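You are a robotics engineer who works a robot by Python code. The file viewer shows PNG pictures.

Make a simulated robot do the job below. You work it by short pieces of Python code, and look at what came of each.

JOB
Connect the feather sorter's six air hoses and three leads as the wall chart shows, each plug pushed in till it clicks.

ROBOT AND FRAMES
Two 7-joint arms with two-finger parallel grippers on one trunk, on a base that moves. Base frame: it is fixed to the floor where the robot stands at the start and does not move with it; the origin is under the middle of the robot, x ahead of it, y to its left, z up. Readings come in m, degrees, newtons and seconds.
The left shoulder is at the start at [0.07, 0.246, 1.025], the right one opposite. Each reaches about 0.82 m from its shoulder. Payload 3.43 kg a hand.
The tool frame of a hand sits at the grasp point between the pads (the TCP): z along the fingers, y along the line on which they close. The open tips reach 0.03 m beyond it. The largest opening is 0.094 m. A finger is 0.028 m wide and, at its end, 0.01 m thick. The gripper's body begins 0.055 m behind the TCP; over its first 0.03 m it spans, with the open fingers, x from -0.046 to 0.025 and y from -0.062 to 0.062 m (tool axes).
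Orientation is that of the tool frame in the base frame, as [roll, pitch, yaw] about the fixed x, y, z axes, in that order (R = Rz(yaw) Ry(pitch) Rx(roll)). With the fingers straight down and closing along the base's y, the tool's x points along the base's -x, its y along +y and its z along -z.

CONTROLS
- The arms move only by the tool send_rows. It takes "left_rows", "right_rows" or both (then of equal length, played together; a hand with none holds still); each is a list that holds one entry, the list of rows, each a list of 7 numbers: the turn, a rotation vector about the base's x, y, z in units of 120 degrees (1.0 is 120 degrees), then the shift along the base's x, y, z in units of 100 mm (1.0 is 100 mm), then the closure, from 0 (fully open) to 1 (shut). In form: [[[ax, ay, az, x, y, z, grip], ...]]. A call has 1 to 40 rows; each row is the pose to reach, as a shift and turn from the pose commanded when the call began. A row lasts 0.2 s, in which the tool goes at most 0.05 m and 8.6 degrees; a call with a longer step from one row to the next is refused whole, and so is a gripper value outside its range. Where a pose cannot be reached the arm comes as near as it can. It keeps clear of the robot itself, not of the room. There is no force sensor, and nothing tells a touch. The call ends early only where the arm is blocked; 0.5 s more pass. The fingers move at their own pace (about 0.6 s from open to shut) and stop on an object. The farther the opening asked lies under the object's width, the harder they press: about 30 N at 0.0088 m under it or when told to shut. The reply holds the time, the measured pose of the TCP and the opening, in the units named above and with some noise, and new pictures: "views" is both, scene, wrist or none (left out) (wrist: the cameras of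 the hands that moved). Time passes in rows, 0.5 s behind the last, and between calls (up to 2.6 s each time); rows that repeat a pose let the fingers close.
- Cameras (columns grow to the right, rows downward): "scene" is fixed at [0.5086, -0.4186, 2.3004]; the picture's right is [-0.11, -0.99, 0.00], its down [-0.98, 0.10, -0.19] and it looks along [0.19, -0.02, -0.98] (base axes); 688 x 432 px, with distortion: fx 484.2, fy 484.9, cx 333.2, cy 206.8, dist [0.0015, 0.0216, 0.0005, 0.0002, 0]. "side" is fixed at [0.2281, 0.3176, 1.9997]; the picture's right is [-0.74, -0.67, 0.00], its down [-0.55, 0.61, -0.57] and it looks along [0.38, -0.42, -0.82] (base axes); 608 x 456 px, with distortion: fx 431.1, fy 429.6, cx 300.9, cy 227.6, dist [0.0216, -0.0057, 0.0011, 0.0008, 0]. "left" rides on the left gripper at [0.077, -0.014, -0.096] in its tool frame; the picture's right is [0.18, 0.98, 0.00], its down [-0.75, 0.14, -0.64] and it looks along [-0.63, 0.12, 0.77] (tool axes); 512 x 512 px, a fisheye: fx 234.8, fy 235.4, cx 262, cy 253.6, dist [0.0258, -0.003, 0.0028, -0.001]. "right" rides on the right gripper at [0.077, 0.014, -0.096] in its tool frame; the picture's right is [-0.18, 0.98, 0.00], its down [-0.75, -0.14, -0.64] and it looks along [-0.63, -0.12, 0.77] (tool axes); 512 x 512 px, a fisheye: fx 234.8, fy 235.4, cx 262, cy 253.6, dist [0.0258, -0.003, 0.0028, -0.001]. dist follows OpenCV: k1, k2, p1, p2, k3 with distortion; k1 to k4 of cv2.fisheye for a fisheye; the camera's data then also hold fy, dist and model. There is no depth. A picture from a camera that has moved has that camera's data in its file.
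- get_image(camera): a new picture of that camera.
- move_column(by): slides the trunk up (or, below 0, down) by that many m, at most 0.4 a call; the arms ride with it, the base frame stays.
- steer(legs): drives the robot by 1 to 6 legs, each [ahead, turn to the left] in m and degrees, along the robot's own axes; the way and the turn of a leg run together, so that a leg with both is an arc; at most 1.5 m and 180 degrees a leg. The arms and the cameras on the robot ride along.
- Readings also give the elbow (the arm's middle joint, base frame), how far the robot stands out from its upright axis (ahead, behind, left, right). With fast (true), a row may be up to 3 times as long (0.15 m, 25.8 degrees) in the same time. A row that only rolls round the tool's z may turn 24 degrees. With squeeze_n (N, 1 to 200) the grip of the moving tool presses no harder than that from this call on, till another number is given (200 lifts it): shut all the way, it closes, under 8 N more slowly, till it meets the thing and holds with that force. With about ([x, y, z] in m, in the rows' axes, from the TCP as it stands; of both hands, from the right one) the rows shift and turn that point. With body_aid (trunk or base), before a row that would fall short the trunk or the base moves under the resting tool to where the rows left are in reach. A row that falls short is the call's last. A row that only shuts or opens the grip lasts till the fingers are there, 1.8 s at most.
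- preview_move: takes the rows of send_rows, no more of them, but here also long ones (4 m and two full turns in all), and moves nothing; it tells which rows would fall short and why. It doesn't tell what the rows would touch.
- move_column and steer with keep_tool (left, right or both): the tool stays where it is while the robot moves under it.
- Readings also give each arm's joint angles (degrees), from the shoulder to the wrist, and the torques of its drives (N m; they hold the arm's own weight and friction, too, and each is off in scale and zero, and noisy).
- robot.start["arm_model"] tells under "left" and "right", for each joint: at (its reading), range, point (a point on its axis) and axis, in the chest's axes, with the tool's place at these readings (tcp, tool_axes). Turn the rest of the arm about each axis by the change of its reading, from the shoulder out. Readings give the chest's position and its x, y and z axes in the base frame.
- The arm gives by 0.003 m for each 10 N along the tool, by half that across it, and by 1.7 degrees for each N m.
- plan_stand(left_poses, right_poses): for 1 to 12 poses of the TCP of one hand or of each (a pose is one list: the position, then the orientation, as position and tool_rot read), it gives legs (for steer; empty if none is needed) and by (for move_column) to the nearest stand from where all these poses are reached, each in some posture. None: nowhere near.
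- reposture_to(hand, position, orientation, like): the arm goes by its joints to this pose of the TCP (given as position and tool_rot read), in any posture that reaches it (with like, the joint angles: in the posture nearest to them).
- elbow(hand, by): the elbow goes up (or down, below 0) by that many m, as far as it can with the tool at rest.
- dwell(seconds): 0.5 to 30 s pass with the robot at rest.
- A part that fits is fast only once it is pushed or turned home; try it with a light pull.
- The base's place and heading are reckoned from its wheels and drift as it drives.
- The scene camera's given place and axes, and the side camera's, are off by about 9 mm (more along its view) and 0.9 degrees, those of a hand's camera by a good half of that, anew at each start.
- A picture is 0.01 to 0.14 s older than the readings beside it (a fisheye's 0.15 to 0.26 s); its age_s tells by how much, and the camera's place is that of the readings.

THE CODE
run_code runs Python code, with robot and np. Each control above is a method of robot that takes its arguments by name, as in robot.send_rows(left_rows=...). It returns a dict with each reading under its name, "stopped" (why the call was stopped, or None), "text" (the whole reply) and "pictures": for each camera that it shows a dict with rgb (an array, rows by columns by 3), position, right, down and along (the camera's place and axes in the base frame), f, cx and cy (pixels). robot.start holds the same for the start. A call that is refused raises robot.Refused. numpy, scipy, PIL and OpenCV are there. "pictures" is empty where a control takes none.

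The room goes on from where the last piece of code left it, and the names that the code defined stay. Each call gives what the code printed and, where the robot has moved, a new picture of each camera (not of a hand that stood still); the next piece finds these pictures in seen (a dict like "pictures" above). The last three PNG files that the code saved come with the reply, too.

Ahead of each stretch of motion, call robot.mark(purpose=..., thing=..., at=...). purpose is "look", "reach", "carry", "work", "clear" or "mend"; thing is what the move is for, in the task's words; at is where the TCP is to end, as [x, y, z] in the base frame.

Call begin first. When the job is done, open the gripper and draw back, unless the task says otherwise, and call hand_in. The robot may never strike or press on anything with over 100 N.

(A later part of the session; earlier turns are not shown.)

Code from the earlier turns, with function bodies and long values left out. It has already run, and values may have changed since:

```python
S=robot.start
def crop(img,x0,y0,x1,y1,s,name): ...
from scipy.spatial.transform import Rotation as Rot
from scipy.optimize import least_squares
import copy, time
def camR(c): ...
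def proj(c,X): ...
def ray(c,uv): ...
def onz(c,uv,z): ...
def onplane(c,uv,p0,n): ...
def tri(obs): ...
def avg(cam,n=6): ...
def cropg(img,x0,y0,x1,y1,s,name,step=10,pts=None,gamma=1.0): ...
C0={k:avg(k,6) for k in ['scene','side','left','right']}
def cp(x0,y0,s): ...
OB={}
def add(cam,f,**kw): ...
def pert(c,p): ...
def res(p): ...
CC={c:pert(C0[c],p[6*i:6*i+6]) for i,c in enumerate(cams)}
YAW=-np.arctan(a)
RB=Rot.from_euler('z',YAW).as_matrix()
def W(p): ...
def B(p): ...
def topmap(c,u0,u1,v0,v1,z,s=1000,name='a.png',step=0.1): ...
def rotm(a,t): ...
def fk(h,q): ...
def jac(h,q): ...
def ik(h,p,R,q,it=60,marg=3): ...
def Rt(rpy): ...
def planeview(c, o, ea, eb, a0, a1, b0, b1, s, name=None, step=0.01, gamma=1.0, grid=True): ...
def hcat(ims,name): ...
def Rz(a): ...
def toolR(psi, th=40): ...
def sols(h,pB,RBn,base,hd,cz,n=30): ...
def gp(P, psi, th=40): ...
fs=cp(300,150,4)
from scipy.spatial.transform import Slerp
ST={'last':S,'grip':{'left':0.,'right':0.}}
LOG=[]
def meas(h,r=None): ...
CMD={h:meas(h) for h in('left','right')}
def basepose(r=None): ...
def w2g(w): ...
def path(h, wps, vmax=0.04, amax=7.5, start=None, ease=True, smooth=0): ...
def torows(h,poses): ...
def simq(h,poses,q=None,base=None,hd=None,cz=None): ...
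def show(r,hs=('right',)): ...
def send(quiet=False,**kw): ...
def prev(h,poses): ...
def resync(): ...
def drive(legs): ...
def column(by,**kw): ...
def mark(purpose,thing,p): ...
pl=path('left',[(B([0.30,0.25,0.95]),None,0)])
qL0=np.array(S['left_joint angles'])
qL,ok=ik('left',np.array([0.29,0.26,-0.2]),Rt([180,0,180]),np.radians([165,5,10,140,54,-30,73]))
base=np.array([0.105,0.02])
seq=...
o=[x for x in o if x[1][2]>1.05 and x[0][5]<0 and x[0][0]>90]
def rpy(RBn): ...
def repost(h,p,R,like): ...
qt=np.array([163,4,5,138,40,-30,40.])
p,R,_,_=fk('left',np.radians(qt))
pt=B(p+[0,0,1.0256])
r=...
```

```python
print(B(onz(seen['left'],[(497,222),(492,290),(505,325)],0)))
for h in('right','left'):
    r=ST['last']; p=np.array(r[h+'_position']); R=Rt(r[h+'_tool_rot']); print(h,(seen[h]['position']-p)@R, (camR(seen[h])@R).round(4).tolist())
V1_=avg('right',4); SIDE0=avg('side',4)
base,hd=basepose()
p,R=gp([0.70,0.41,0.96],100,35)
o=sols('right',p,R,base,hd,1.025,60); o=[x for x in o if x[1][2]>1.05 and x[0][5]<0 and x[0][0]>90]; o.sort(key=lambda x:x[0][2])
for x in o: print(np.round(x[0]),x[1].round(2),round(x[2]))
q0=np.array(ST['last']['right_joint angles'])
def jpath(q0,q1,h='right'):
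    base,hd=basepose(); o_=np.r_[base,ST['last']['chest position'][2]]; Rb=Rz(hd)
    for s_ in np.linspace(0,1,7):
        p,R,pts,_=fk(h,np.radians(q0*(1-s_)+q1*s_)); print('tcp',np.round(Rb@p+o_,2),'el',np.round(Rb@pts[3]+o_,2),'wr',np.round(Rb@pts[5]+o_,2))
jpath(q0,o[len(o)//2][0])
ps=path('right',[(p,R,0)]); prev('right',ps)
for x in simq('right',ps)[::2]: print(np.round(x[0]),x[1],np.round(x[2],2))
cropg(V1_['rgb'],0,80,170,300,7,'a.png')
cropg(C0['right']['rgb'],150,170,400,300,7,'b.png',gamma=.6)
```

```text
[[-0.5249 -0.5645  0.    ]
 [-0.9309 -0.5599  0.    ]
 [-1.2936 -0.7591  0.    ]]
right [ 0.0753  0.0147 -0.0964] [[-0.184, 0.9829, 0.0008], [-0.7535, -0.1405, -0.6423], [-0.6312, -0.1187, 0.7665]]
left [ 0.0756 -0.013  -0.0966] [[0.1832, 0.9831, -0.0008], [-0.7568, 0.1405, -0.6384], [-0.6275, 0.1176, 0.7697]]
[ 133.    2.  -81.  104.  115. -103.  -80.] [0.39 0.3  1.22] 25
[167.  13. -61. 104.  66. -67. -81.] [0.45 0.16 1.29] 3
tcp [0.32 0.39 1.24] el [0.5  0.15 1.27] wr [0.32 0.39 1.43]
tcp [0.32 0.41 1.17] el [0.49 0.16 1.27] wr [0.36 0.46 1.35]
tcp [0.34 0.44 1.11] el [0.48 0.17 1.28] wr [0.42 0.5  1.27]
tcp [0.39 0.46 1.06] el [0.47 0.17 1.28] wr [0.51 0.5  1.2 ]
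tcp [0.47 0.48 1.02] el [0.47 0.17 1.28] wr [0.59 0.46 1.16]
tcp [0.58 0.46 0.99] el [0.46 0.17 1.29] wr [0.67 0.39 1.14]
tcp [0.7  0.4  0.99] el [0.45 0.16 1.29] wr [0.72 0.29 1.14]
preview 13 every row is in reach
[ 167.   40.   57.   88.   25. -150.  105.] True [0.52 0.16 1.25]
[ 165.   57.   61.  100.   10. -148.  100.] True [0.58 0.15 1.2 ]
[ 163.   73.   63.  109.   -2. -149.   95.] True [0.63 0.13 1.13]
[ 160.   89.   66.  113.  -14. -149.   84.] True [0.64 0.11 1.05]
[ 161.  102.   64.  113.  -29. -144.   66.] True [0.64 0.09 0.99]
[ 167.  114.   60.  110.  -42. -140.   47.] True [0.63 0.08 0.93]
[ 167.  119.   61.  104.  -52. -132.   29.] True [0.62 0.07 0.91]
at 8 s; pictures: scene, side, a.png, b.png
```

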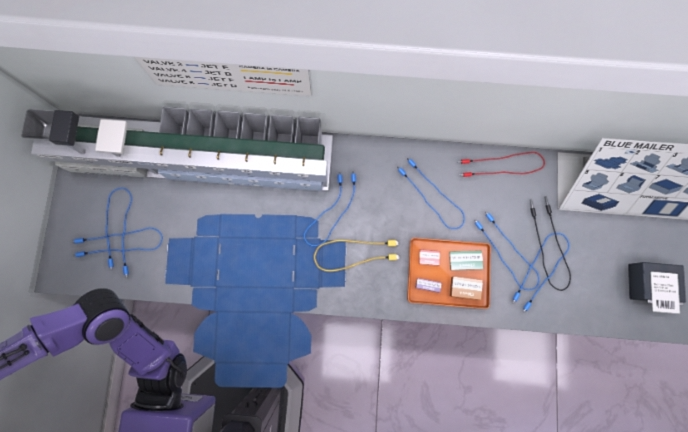

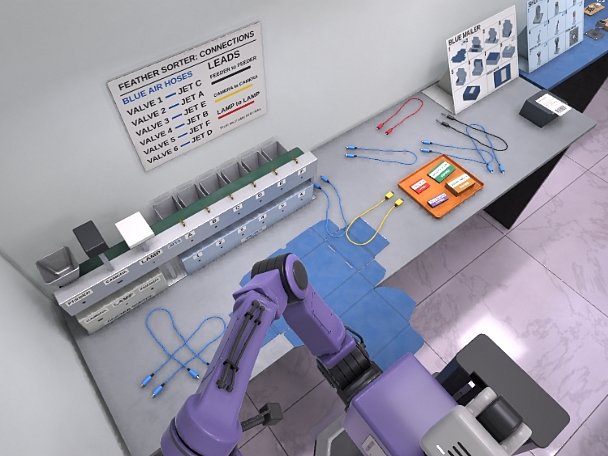

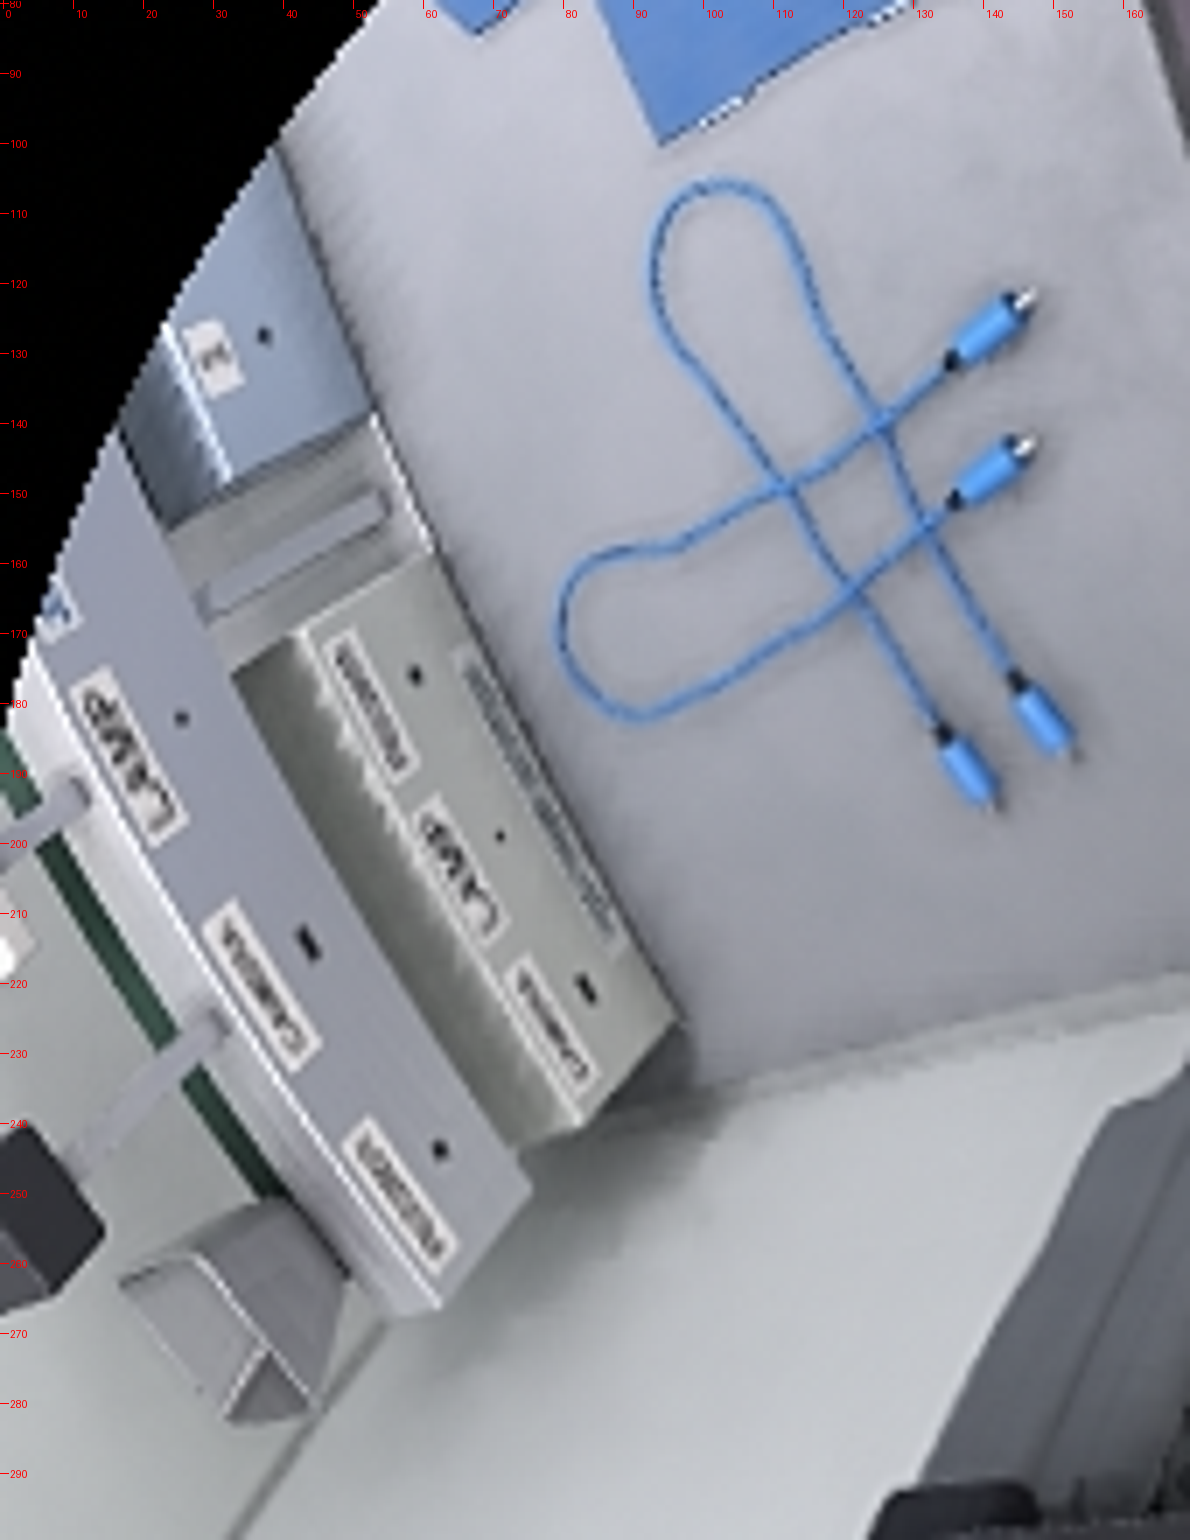

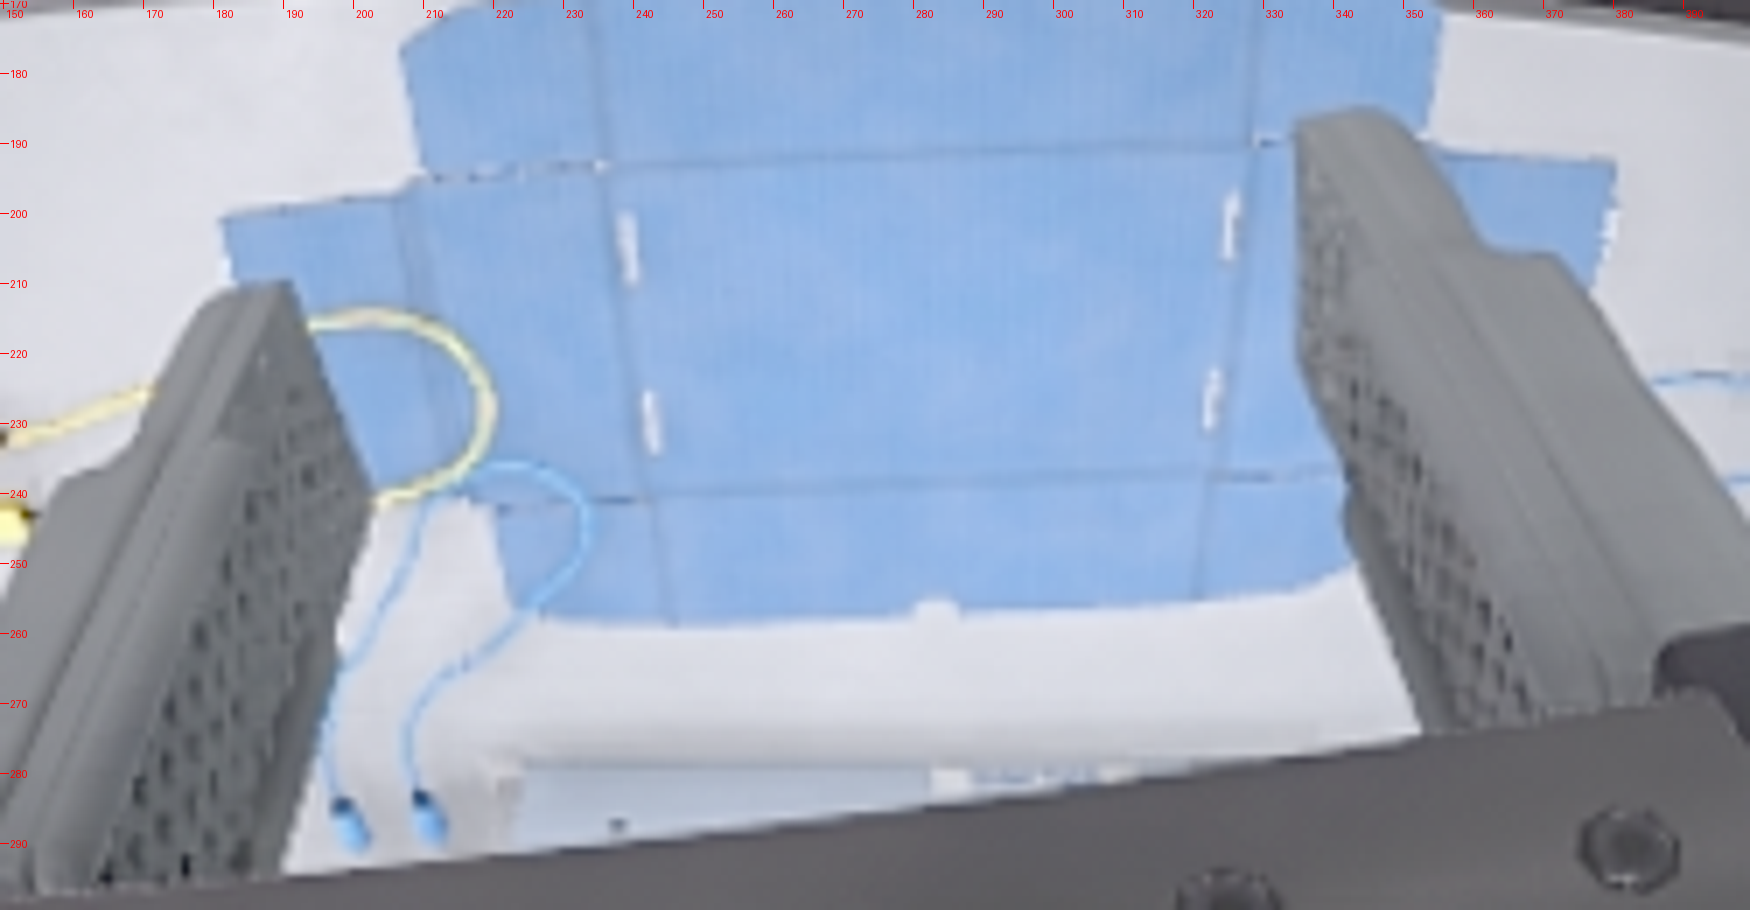

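```python
BOX={'lwall':([-1,0.61,0],[2,1,3]),'bwall':([1.105,-3,0],[2,1,3]),'bench':([0.52,-1.45,0.7],[1.11,0.61,0.769]),'mailer':([0.29,-0.28,0.76],[0.52,0.09,0.775]),
 'sorter':([0.903,-0.285,0.76],[1.11,0.56,0.99]),'lamp':([0.908,0.27,0.99],[1.0,0.56,1.105]),'tray':([0.575,-0.815,0.76],[0.785,-0.555,0.82]),'easel':([0.9,-1.5,0.76],[1.11,-1.02,1.1]),'printer':([0.62,-1.42,0.76],[0.77,-1.24,0.9])}
def bdist(P,b): 
    d=np.maximum(np.maximum(np.array(b[0])-P,P-np.array(b[1])),0); return np.linalg.norm(d,axis=-1)
HP=np.array([[x,y,z] for x in(-.025,.025) for y in(-.062,0,.062) for z in(-.055,-.1)]+[[-.046,y,z] for y in(-.02,.02) for z in(-.055,-.1)]+[[x,y,z] for x,z in((.103,-.11),(.083,-.075),(.088,-.132)) for y in(-.005,.035)])
def clear(q,base=None,hd=None,cz=None,h='right'):
    if base is None: base,hd=basepose()
    o_=np.r_[base,cz or ST['last']['chest position'][2]]; Rb=Rz(hd); p,R,pts,_=fk(h,np.radians(q))
    pts=pts@Rb.T+o_; p=Rb@p+o_; R=Rb@R; t=np.linspace(0,1,5)[:,None]
    parts={'upper':(pts[1]*(1-t)+pts[3]*t,.06),'fore':(pts[3]*(1-t)+pts[5]*t,.055),'wrist':(pts[5][None],.075),'hand':(p+HP@R.T,0)}
    return min((float(bdist(P,b).min()-rad),a,k) for a,(P,rad) in parts.items() for k,b in BOX.items())
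def check(ps,q=None,verbose=True,**kw):
    rs=simq('right',ps,q,**kw); c=min(clear(x[0],**kw) for x in rs)
    if verbose: print('sim ok',all(x[1] for x in rs),'end q',np.round(rs[-1][0]),'el',rs[-1][2].round(2),'clear',round(c[0],3),c[1:])
    return rs
p,R=gp([0.655,0.335,0.95],190,35)
o=sols('right',p,R,base,hd,1.025,150); o=[x for x in o if x[1][2]>1.05 and x[0][5]<0 and x[0][0]>90]; o.sort(key=lambda x:x[0][2])
for x in o: print(np.round(x[0]),x[1].round(2),round(x[2]),min(clear(q0*(1-s_)+x[0]*s_) for s_ in np.linspace(0,1,12)))
ps=path('right',[(p,R,0)]); prev('right',ps); rs=check(ps)
for x in rs[::2]: print(np.round(x[0]),x[1],np.round(x[2],2))
```

```text
[ 119.   11.  -84.   83.  125. -161. -120.] [0.44 0.33 1.16] 3 (-0.02384186842812501, 'wrist', 'lwall')
[ 121.   11.  -82.   83.  120. -157. -123.] [0.44 0.33 1.16] 7 (-0.023101756179404062, 'wrist', 'lwall')
[ 122.   11.  -82.   83.  117. -155. -124.] [0.44 0.33 1.17] 9 (-0.022505865774982522, 'wrist', 'lwall')
[ 132.   13.  -73.   83.   96. -140. -129.] [0.45 0.3  1.2 ] 24 (-0.014949653165144891, 'wrist', 'lwall')
[ 137.   15.  -70.   83.   88. -135. -130.] [0.46 0.28 1.22] 29 (-0.0098195423502873, 'wrist', 'lwall')
[ 140.   16.  -67.   83.   82. -131. -129.] [0.46 0.27 1.23] 30 (-0.0062623320283439615, 'wrist', 'lwall')
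[ 144.   18.  -64.   83.   77. -129. -128.] [0.47 0.26 1.23] 26 (-0.003015379199993992, 'wrist', 'lwall')
[ 155.   24.  -55.   83.   60. -121. -123.] [0.5  0.21 1.25] 15 (0.012943278520197568, 'wrist', 'lwall')
[ 156.   25.  -55.   83.   59. -121. -122.] [0.5  0.2  1.25] 14 (0.014317853172487863, 'wrist', 'lwall')
[ 164.   30.  -49.   83.   48. -118. -116.] [0.52 0.17 1.25] 6 (0.029141012499497368, 'wrist', 'lwall')
[ 165.   31.  -49.   83.   47. -118. -115.] [0.52 0.17 1.25] 5 (0.03122307076450366, 'wrist', 'lwall')
[ 166.   31.  -48.   83.   46. -118. -115.] [0.53 0.16 1.25] 4 (0.032138447194699896, 'wrist', 'lwall')
[ 166.   32.  -48.   83.   46. -118. -114.] [0.53 0.16 1.25] 4 (0.03267640809376467, 'wrist', 'lwall')
[ 167.   32.  -48.   83.   45. -118. -113.] [0.53 0.16 1.25] 3 (0.03494720986798645, 'wrist', 'lwall')
preview 16 every row is in reach
sim ok True end q [  71.  102.  121.   83.   18. -161.  -35.] el [0.64 0.06 1.05] clear 0.06 ('wrist', 'lamp')
[ 167.   40.   57.   88.   27. -150.  103.] True [0.52 0.16 1.25]
[ 162.   56.   64.   98.   18. -149.   91.] True [0.58 0.15 1.2 ]
[ 158.   70.   69.  105.   14. -151.   78.] True [0.62 0.14 1.14]
[ 155.   82.   71.  108.   13. -155.   64.] True [0.64 0.12 1.08]
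[ 143.   92.   80.  107.   16. -161.   49.] True [0.65 0.1  1.04]
[ 119.   98.   97.  103.   16. -161.   25.] True [0.65 0.07 1.02]
[ 103.  101.  105.   96.   16. -161.   -1.] True [0.64 0.06 1.03]
[  79.  102.  117.   86.   18. -161.  -28.] True [0.64 0.05 1.04]
at 8 s; pictures: scene, side
```

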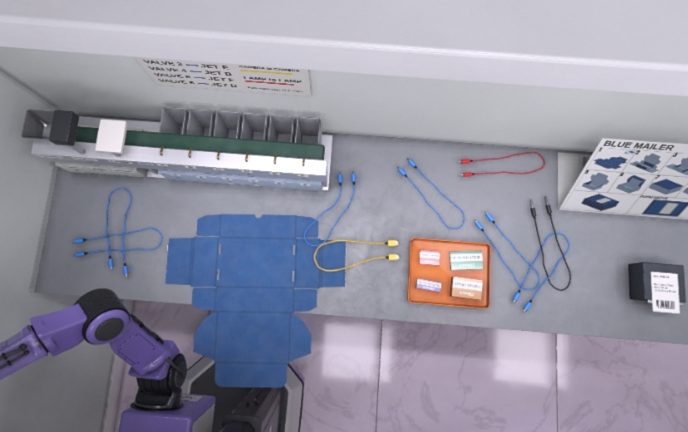

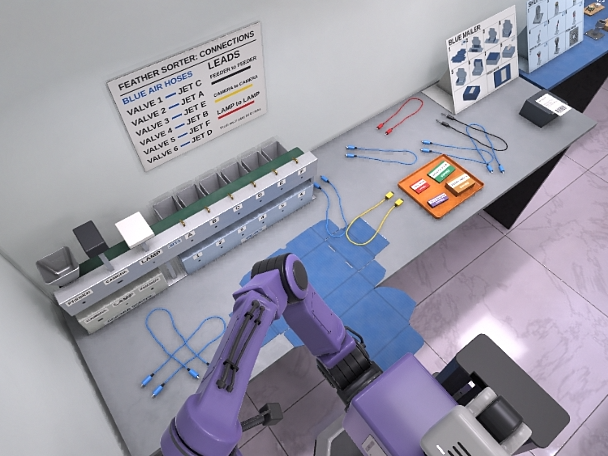

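```python
VIEWS=[]
def snap(n=3,cam='right'):
    c=avg(cam,n); r=ST['last']; c['tp'],c['tR']=meas('right',r); c['w']=r['right_grip_width']; c['base']=basepose(r); c['cmd']=copy.deepcopy(CMD['right']); c['q']=r['right_joint angles']
    del c['reads']; VIEWS.append(c); return c
c=V1_; c['tp'],c['tR']=meas('right'); c['w']=0.094; c['base']=basepose(); c['cmd']=copy.deepcopy(CMD['right']); VIEWS.append(c)
p,R=gp([0.61,0.335,1.0],160,22)
ps=path('right',[(p,R,w2g(0.06))]); check(ps)
if prev('right',ps):
    mark('reach','blue air hose plug',gp([0.606,0.325,0.776],197)[0])
    r=send(right=ps); c=snap(); print((c['position']-W(c['tp']))@(RB@c['tR']))
    cropg(c['rgb'],0,0,512,340,3,'a.png',20)
```

```text
sim ok False end q [ 114.  106.  101.  104.    4. -158.    8.] el [0.64 0.04 1.01] clear 0.154 ('wrist', 'lwall')
preview 11 right hand would fall short: row 7, 8, 9, 10, 11 (row 7: joint 1, 6 at its end (1 is at the shoulder); short by 0.013 m and 2.0 degrees; another posture of the arm reaches the last pose; with body_aid the robot looks for a place from which the rows are in reach)
at 8 s; pictures: scene, side
```

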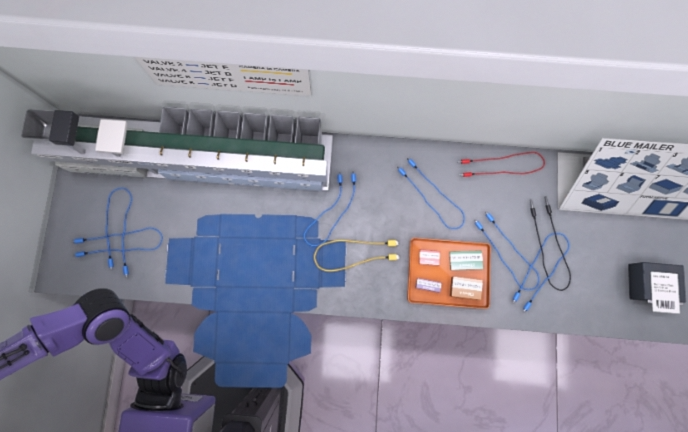

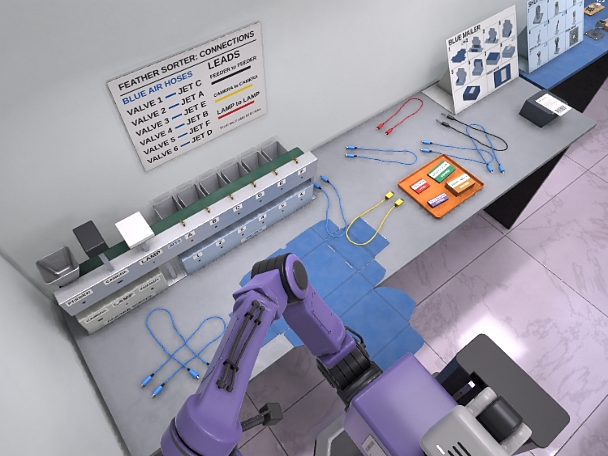

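```python
for P,psi,th in (([0.62,0.30,0.96],165,25),([0.63,0.29,0.94],175,30)):
    p,R=gp(P,psi,th); print(P,psi,th)
    o=sols('right',p,R,base,hd,1.025,100); o=[x for x in o if x[1][2]>1.05 and x[0][5]<0 and x[0][0]>135]; o.sort(key=lambda x:x[0][2])
    for x in o: print(np.round(x[0]),x[1].round(2),round(x[2]),min(clear(q0*(1-s_)+x[0]*s_) for s_ in np.linspace(0,1,12)))
```

```text
[0.62, 0.3, 0.96] 165 25
[ 167.    8.  -64.  107.   54.  -98. -119.] [0.42 0.17 1.3 ] 3 (0.03463978797480423, 'wrist', 'lwall')
[0.63, 0.29, 0.94] 175 30
[ 143.    7.  -75.  102.   80. -118. -136.] [0.42 0.26 1.25] 27 (0.0036617628191846913, 'wrist', 'lwall')
[ 166.   16.  -63.  102.   52. -103. -126.] [0.46 0.17 1.29] 4 (0.0331231611825515, 'wrist', 'lwall')
[ 166.   16.  -63.  102.   51. -102. -125.] [0.46 0.16 1.29] 4 (0.03417772299789308, 'wrist', 'lwall')
[ 167.   16.  -63.  102.   51. -102. -125.] [0.46 0.16 1.29] 3 (0.034987879753980725, 'wrist', 'lwall')
[ 167.   16.  -63.  102.   50. -102. -125.] [0.46 0.16 1.29] 3 (0.03520508927396411, 'wrist', 'lwall')
at 8 s; pictures: none, as the robot has not moved
```

```python
p,R=gp([0.63,0.29,0.94],175,30)
mark('reach','blue air hose plug',gp([0.606,0.325,0.776],197)[0])
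r=repost('right',p,R,[165,16,-63,102,52,-103,-126])
c=snap(); print((c['position']-W(c['tp']))@(RB@c['tR']))
cropg(c['rgb'],0,0,512,340,3,'a.png',20)
```

```text
t 12.0 stopped None base [0.1081 0.0211] 89.39 cz 1.0252 out [0.417, 0.272, 0.315, 0.687]
right p [0.6414 0.2874 0.9665] err [ 0.9 -1.7  0.3] [0.19 0.18 0.19] w 0.0941 q [161.0, 13.7, -64.9, 101.9, 57.5, -105.0, -128.6] el [0.45 0.19 1.28] tq [8.01, -8.04, -1.49, -7.29, 0.11, -0.07, -0.06]
[ 0.0758  0.0114 -0.096 ]
at 12 s; pictures: scene, right, side, a.png
```

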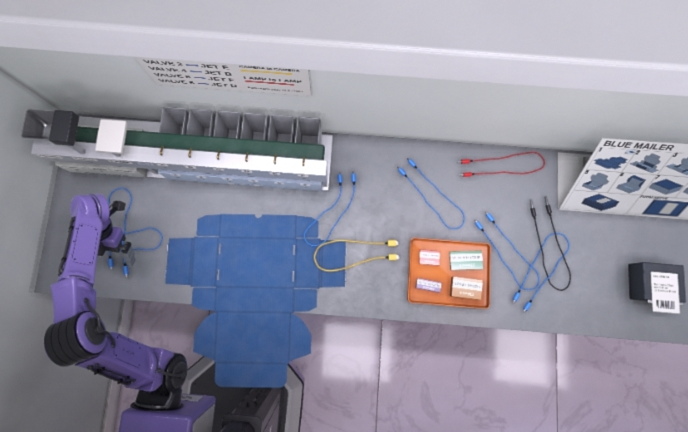

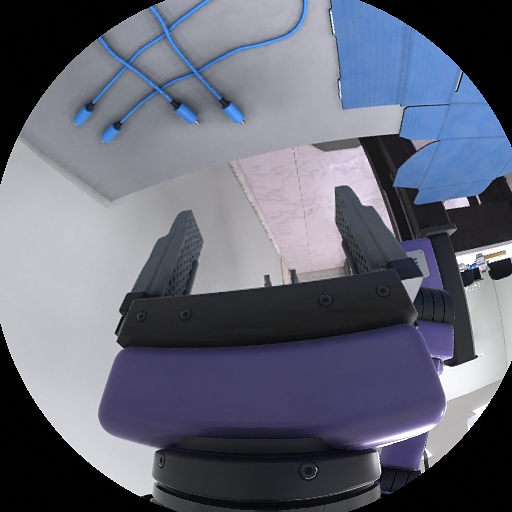

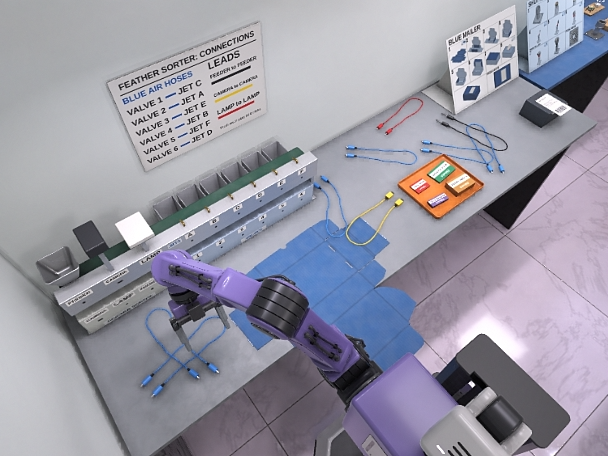

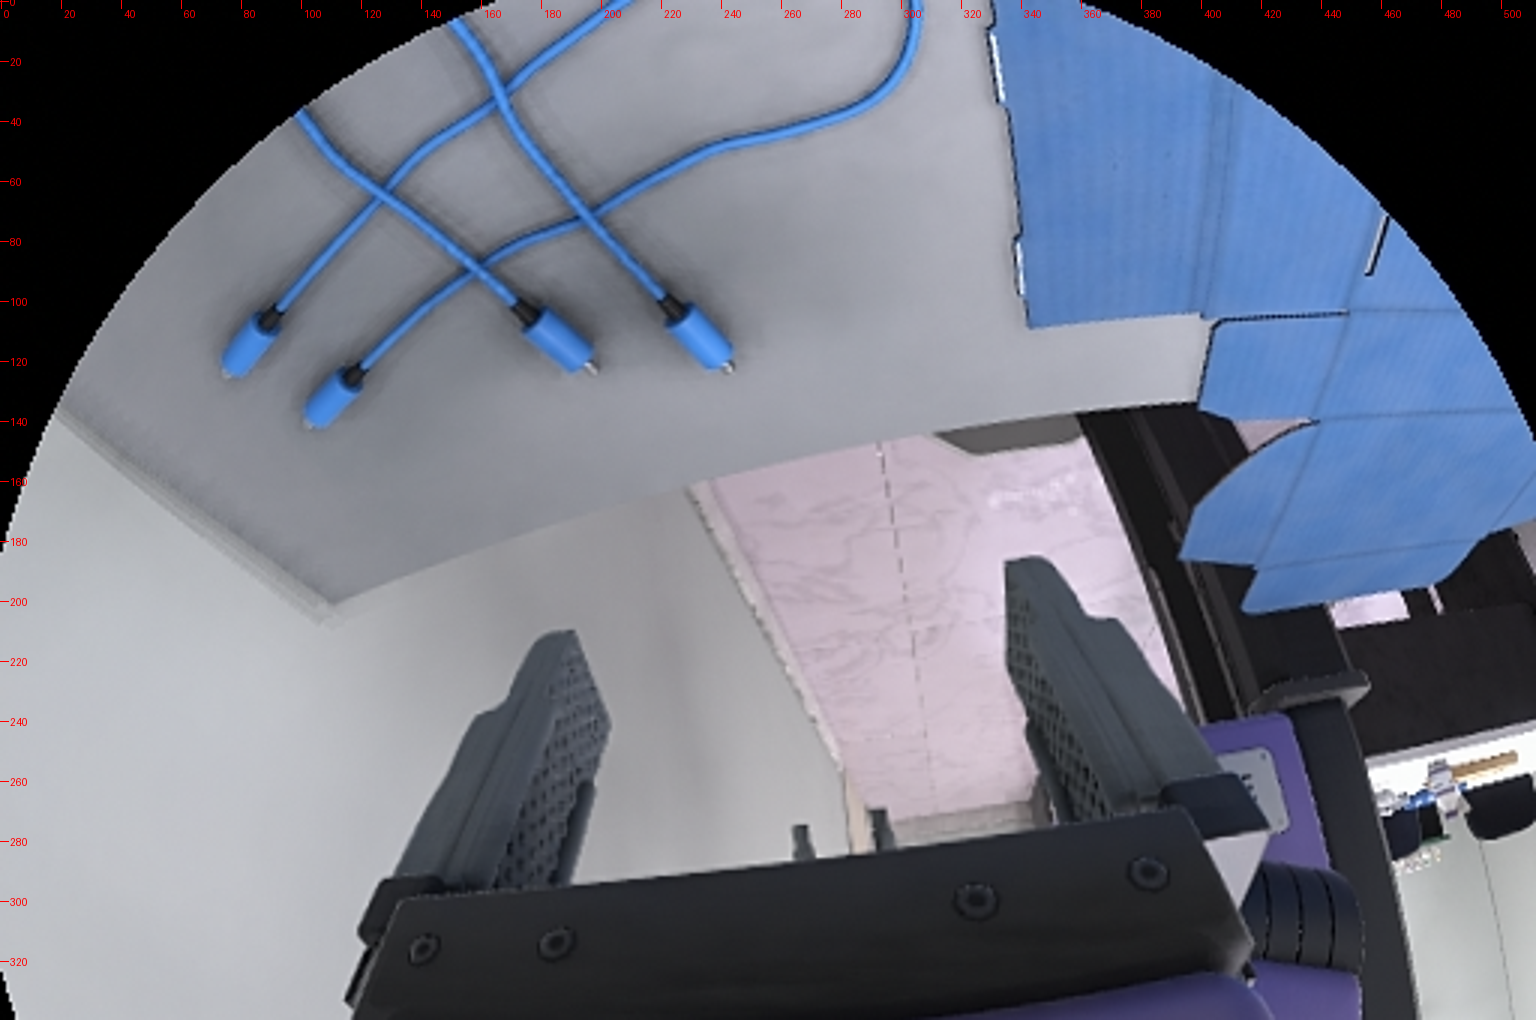

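```python
c=VIEWS[-1]
cropg(c['rgb'],165,90,255,135,18,'a.png',5)
cropg(c['rgb'],65,90,135,150,18,'b.png',5)
a=cropg(c['rgb'],160,200,215,275,14,None,5,gamma=.6); b=cropg(c['rgb'],325,178,380,253,14,None,5,gamma=.6); hcat([a,b],'c.png')
```

```text
at 12 s; pictures: a.png, b.png, c.png
```

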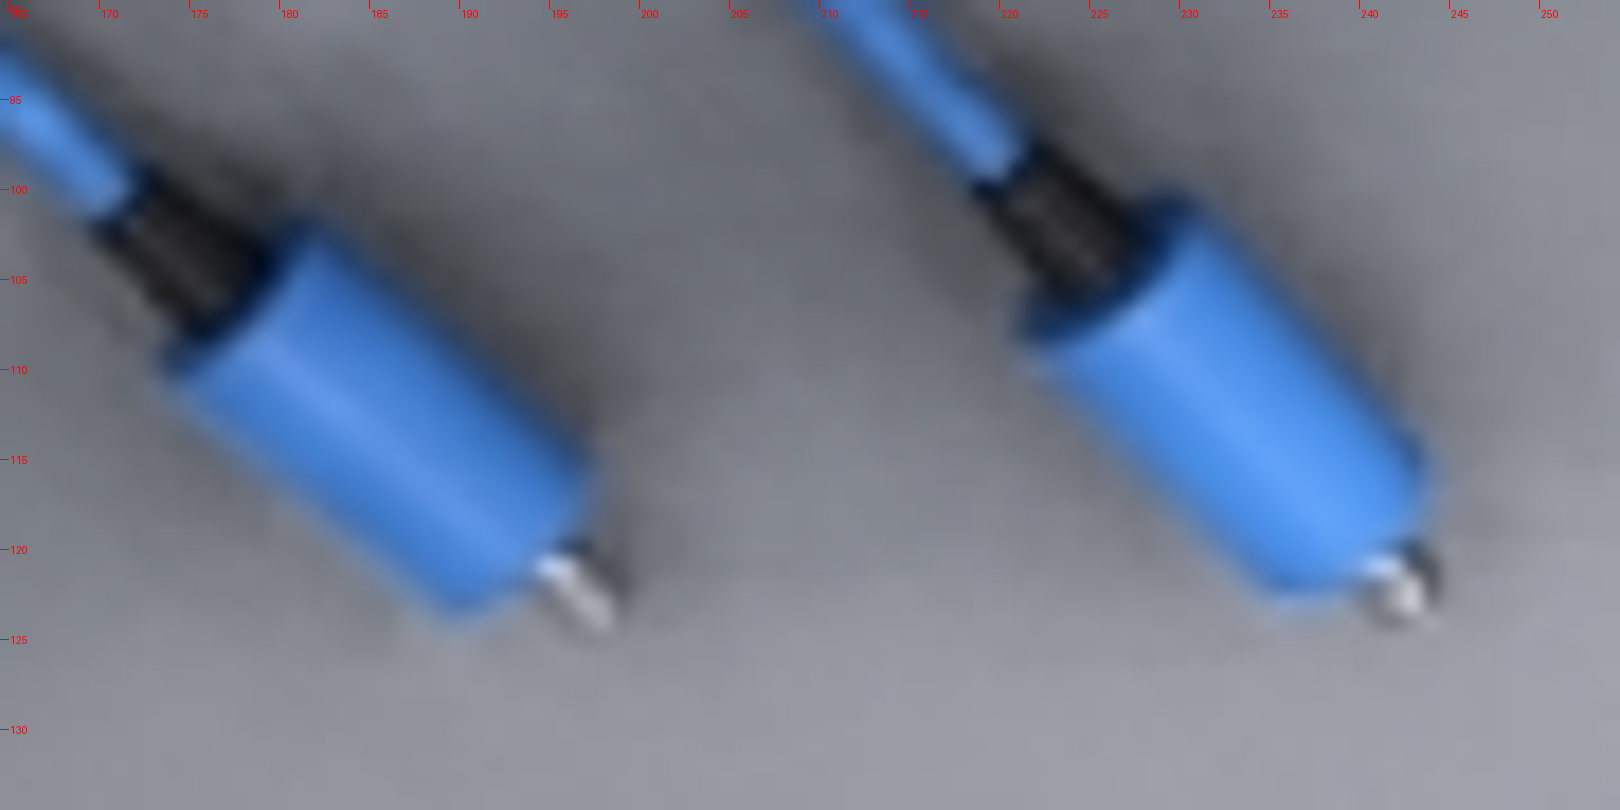

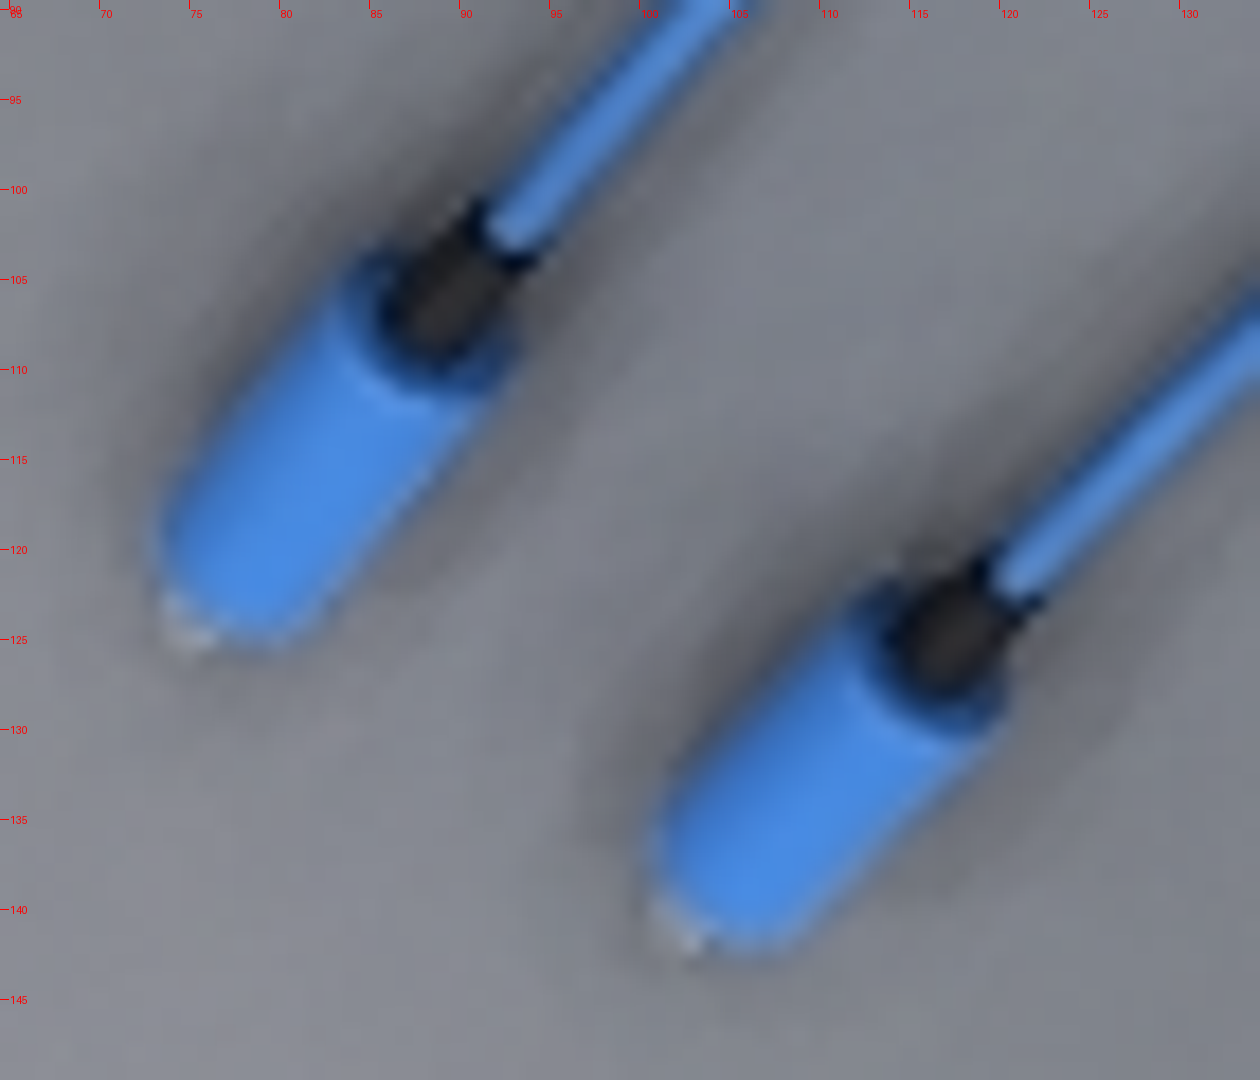

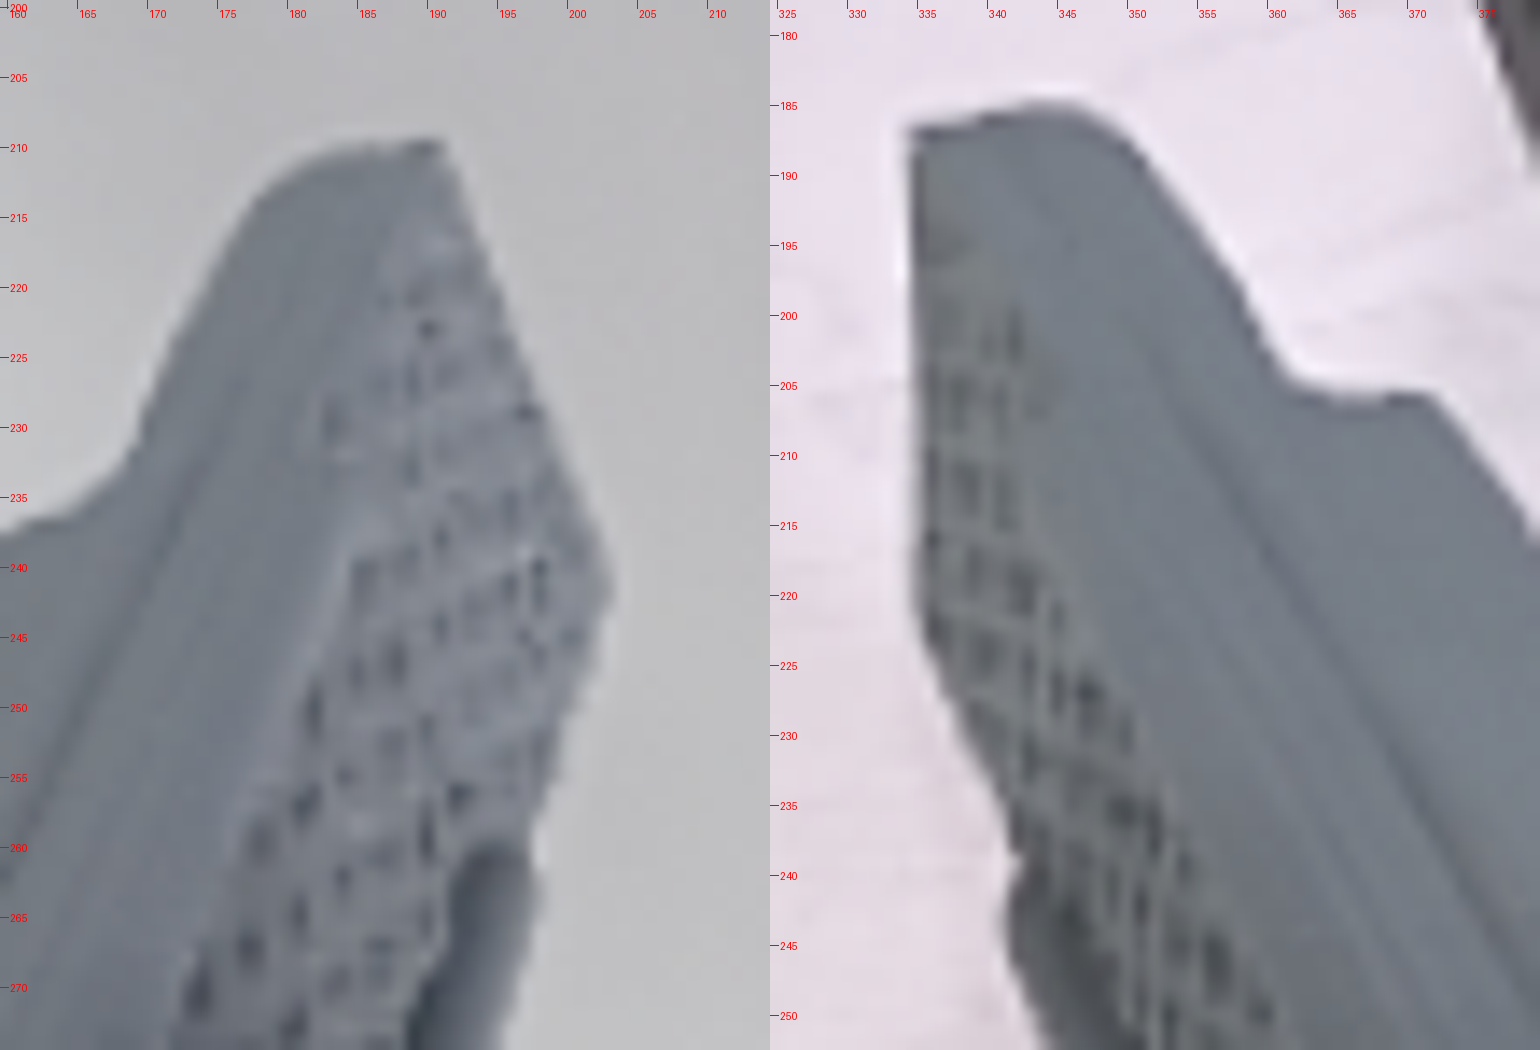

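```python
# nominal mount of the right camera in the tool frame
MR0=np.array([[-0.1837,0.9830,0.0],[-0.7535,-0.1408,-0.6422],[-0.6313,-0.1180,0.7665]]); u_,s_,vt=np.linalg.svd(MR0); MR0=u_@vt
MP0=np.array([0.0765,0.014,-0.096])
INTR={k:C0['right'][k] for k in('f','fy','cx','cy','dist','model')}
def handcam(tp,tR,he,rgb=None):
    M=MR0@Rot.from_rotvec(he[3:6]).as_matrix().T@tR.T
    return dict(INTR,position=tp+tR@(MP0+he[:3]),right=M[0],down=M[1],along=M[2],rgb=rgb)
def tobench(c):
    c=dict(c)
    for k in('position','right','down','along'): c[k]=B(c[k])
    return c
c=dict(C0['right']); c['tp'],c['tR']=meas('right',S); c['w']=0.094; VIEWS.insert(0,c)
FIX={k:tobench(C0[k]) for k in('scene','side','left')}
O2={k:{(0 if c=='right' else c):uv for c,uv in v.items()} for k,v in OB.items()}
def add2(cam,f,**kw):
    for k,v in kw.items(): O2.setdefault(k,{})[cam]=f(*v)
idn=lambda u,v:(u,v)
add2(1,cp(0,80,7),H1b=(990,321),H1a=(991,470),H0a=(970,772),H0b=(1044,719),V1=(264,335),lFEEDER=(415,675),lLAMP=(500,836),lCAMERA=(586,989),uLAMP=(181,718),uCAMERA=(308,943),uFEEDER=(440,1149),cornL=(440,1309),flapF=(660,146))
add2(2,idn,H1a=(185.6,112.8),H1b=(232.9,111.7),H0a=(82.7,114.1),H0b=(110.1,132.1),flapN=(342.8,108.8),bcorn=(111.2,200.5))
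add2('scene',cp(15,95,6),flapN=(905,1132),flapF=(925,860),bcorn=(117,1184))
add2('left',cp(0,120,5),flapN=(981,147)); add2('left',cp(130,0,5),bcorn=(1078,908))
add2(0,cp(340,160,7),bcorn=(966,213),flapN=(287,231))
FING=[(0.094,1,-1,(191.0,209.4)),(0.094,-1,-1,(203.4,241.3)),(0.094,1,1,(334.4,186.6)),(0.094,-1,1,(334.9,221.5))]
STAND={0:0,1:1,2:1}
def BA(verbose=True):
    global HE,XB,FIXC,FA
    nm=[k for k in O2 if len(O2[k])>1]; vs=sorted({c for k in nm for c in O2[k] if not isinstance(c,str)}); ns=max(STAND[v] for v in vs)+1
    fx=list(FIX); pl=[k for k in nm if k[0]=='H']
    def unpack(p):
        he=p[:6]; fa=p[6:10]; i=10; cs={}; pr=list(he[:3]/.004)+list(he[3:]/np.radians(.5))+[(fa[0]-.013)/.0007,(fa[1]-.03)/.0004,fa[2]/.0005]
        for k in fx:
            s=.55 if k=='left' else 1; cs[k]=pert(FIX[k],p[i:i+6]); pr+=list(p[i:i+3]/(.006*s))+list(p[i+3:i+6]/np.radians(.55*s)); i+=6
        st=p[i:i+3*ns].reshape(-1,3); i+=3*ns
        for j in range(ns): pr+=list(st[j]/([.004,.004,.01] if j!=1 else [1e-5]*3))
        for v in vs:
            d=p[i:i+6]; i+=6; pr+=list(d[:3]/.0005)+list(d[3:]/np.radians(.12)); s=st[STAND[v]]; Rs=Rz(np.degrees(s[2])); o=np.array([.1,0,0])
            cs[v]=handcam(Rs@(VIEWS[v]['tp']+d[:3]-o)+o+[s[0],s[1],0],Rs@Rot.from_rotvec(d[3:]).as_matrix()@VIEWS[v]['tR'],he)
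        return he,fa,cs,st,p[i:].reshape(-1,3),pr
    def res(p):
        he,fa,cs,st,X,r=unpack(p); ix={k:j for j,k in enumerate(nm)}
        for c in cs:
            ks=[k for k in nm if c in O2[k]]; r+=list(((proj(cs[c],X[[ix[k] for k in ks]])-np.array([O2[k][c] for k in ks]))/.35).ravel())
        r+=[(X[ix[k]][2]-fa[3])/.0004 for k in pl]
        tc=handcam(np.zeros(3),np.eye(3),he)
        r+=list(((proj(tc,[[sx*fa[0],sy*(w/2+fa[2]),fa[1]] for w,sx,sy,uv in FING])-np.array([f[3] for f in FING]))/.25).ravel())
        return np.array(r)
    c0={**FIX,**{v:handcam(VIEWS[v]['tp'],VIEWS[v]['tR'],np.zeros(6)) for v in vs}}
    X0=[tri([(c0[c],uv) for c,uv in O2[k].items()])[0] for k in nm]
    p0=np.r_[np.zeros(6),.013,.03,0,.776,np.zeros(6*len(fx)+3*ns+6*len(vs)),np.ravel(X0)]
    s=least_squares(res,p0,loss='soft_l1',x_scale=1e-3); he,fa,cs,st,X,_=unpack(s.x)
    cov=np.linalg.pinv(s.jac.T@s.jac); sd=np.sqrt(np.diag(cov))
    HE=he; FA=fa; XB=dict(zip(nm,X)); FIXC=cs
    print('cost',round(s.cost,1),'he mm',(he[:3]*1e3).round(2),'deg',np.degrees(he[3:]).round(2),'sd',(sd[:3]*1e3).round(2),np.degrees(sd[3:6]).round(2),'fa',fa,sd[9],'stands',st)
    print('fing res',(res(s.x)[-2*len(FING):]*.25).round(2))
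    if verbose:
        for k in nm:
            if any(not isinstance(c,str) and c>0 for c in O2[k]): print(k,XB[k].round(4),{c:(proj(cs[c],XB[k])[0]-uv).round(1).tolist() for c,uv in O2[k].items()})
BA()
```

```text
cost 32.2 he mm [ 0.82 -1.18 -7.51] deg [ 0.12  0.08 -0.33] sd [0.78 0.47 1.12] [0.13 0.14 0.13] fa [ 0.0133  0.03   -0.      0.786 ] 0.00135916913557959 stands [[ 0.0033  0.0017 -0.0054]
 [-0.      0.      0.    ]]
fing res [-0.01  0.14 -0.   -0.35  0.05 -0.1  -0.04  0.24]
H0a [0.6855 0.475  0.7858] {'scene': [0.1, -0.0], 'side': [0.0, -0.2], 'left': [0.0, 0.2], 0: [-0.2, -0.1], 1: [0.0, -0.1], 2: [-0.1, 0.3]}
H0b [0.6441 0.4638 0.786 ] {'scene': [0.2, -0.2], 'side': [-0.0, 0.0], 'left': [0.3, 0.0], 0: [-0.2, 0.0], 1: [-0.0, 0.1], 2: [0.1, 0.1]}
H1a [0.6239 0.3656 0.7862] {'scene': [-0.1, -0.0], 'left': [-0.1, -0.2], 0: [0.1, -0.2], 1: [0.1, -0.2], 2: [-0.1, -0.2]}
H1b [0.6044 0.3158 0.786 ] {'scene': [0.0, 0.2], 'left': [-0.1, 0.0], 0: [0.1, -0.1], 1: [-0.1, 0.4], 2: [0.1, -0.1]}
cornL [0.9029 0.5413 0.9863] {'scene': [-0.4, -0.2], 'side': [0.3, -0.0], 1: [0.1, -0.1]}
uFEEDER [0.9021 0.4978 0.9419] {'side': [0.1, 0.1], 0: [-0.2, 0.1], 1: [-0.0, 0.2]}
uCAMERA [0.9022 0.3981 0.9417] {'side': [-0.0, 0.2], 0: [-0.1, -0.1], 1: [-0.2, 0.1]}
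uLAMP [0.9015 0.2987 0.9416] {'side': [-0.0, 0.0], 1: [-0.0, -0.0]}
lCAMERA [0.9034 0.4978 0.8256] {'side': [-0.0, 0.1], 'left': [-0.1, 0.0], 0: [0.0, 0.1], 1: [0.1, -0.1]}
lLAMP [0.9032 0.4182 0.8251] {'side': [-0.0, 0.1], 'left': [-0.1, 0.0], 1: [0.0, 0.0]}
lFEEDER [0.9044 0.3382 0.8243] {'side': [-0.0, 0.0], 'left': [-0.0, 0.0], 1: [0.0, -0.0]}
V1 [0.9033 0.1784 0.8242] {'side': [-0.0, 0.0], 1: [-0.0, -0.0]}
flapF [0.7144 0.1985 0.7786] {1: [0.1, -0.2], 'scene': [-0.1, -0.2]}
flapN [0.5732 0.1893 0.7809] {2: [-0.1, -0.0], 'scene': [-0.4, 0.1], 'left': [-0.4, -0.0], 0: [-0.1, -0.0]}
bcorn [0.5192 0.5852 0.7774] {2: [0.2, -0.1], 'scene': [0.1, -0.1], 'left': [0.1, 0.1], 0: [0.7, 0.1]}
at 12 s; pictures: none, as the robot has not moved
```

```python
def HC(c): return handcam(c['tp'],c['tR'],HE,c['rgb'])
def lookdown(c,P,psi,z,name=None,a0=-0.04,a1=0.04,b=0.025,s=12000):
    d=Rz(psi)[:,0]; n=Rz(psi)[:,1]
    return planeview(c,[P[0],P[1],z],d,n,a0,a1,-b,b,s,name,step=0.005,grid=False)
hc=HC(VIEWS[2])
for nm,pts in dict(H1b=[(219.8,98.6),(225.8,104.3),(239.6,118.6),(243.3,123.3)],H1a=[(171,100.5),(177.6,105.7),(193.2,119.3),(198,123.5)]).items():
    Q=onz(hc,pts,0.786); d=Q[2]-Q[1]; print(nm,Q.round(4),np.linalg.norm(np.diff(Q,axis=0),axis=1),np.degrees(np.arctan2(d[1],d[0])))
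hcat([lookdown(hc,onz(hc,O2[k][2],0.786)[0],198,0.786) for k in('H1b','H1a')],'a.png')
```

```text
H1b [[0.6261 0.3232 0.786 ]
 [0.6166 0.3198 0.786 ]
 [0.5919 0.3119 0.786 ]
 [0.5837 0.3099 0.786 ]] [0.0101 0.0259 0.0085] -162.21233821729084
H1a [[0.6456 0.3722 0.786 ]
 [0.6361 0.3691 0.786 ]
 [0.6112 0.3619 0.786 ]
 [0.6032 0.3595 0.786 ]] [0.01   0.0259 0.0084] -163.90920052059067
at 12 s; pictures: a.png
```

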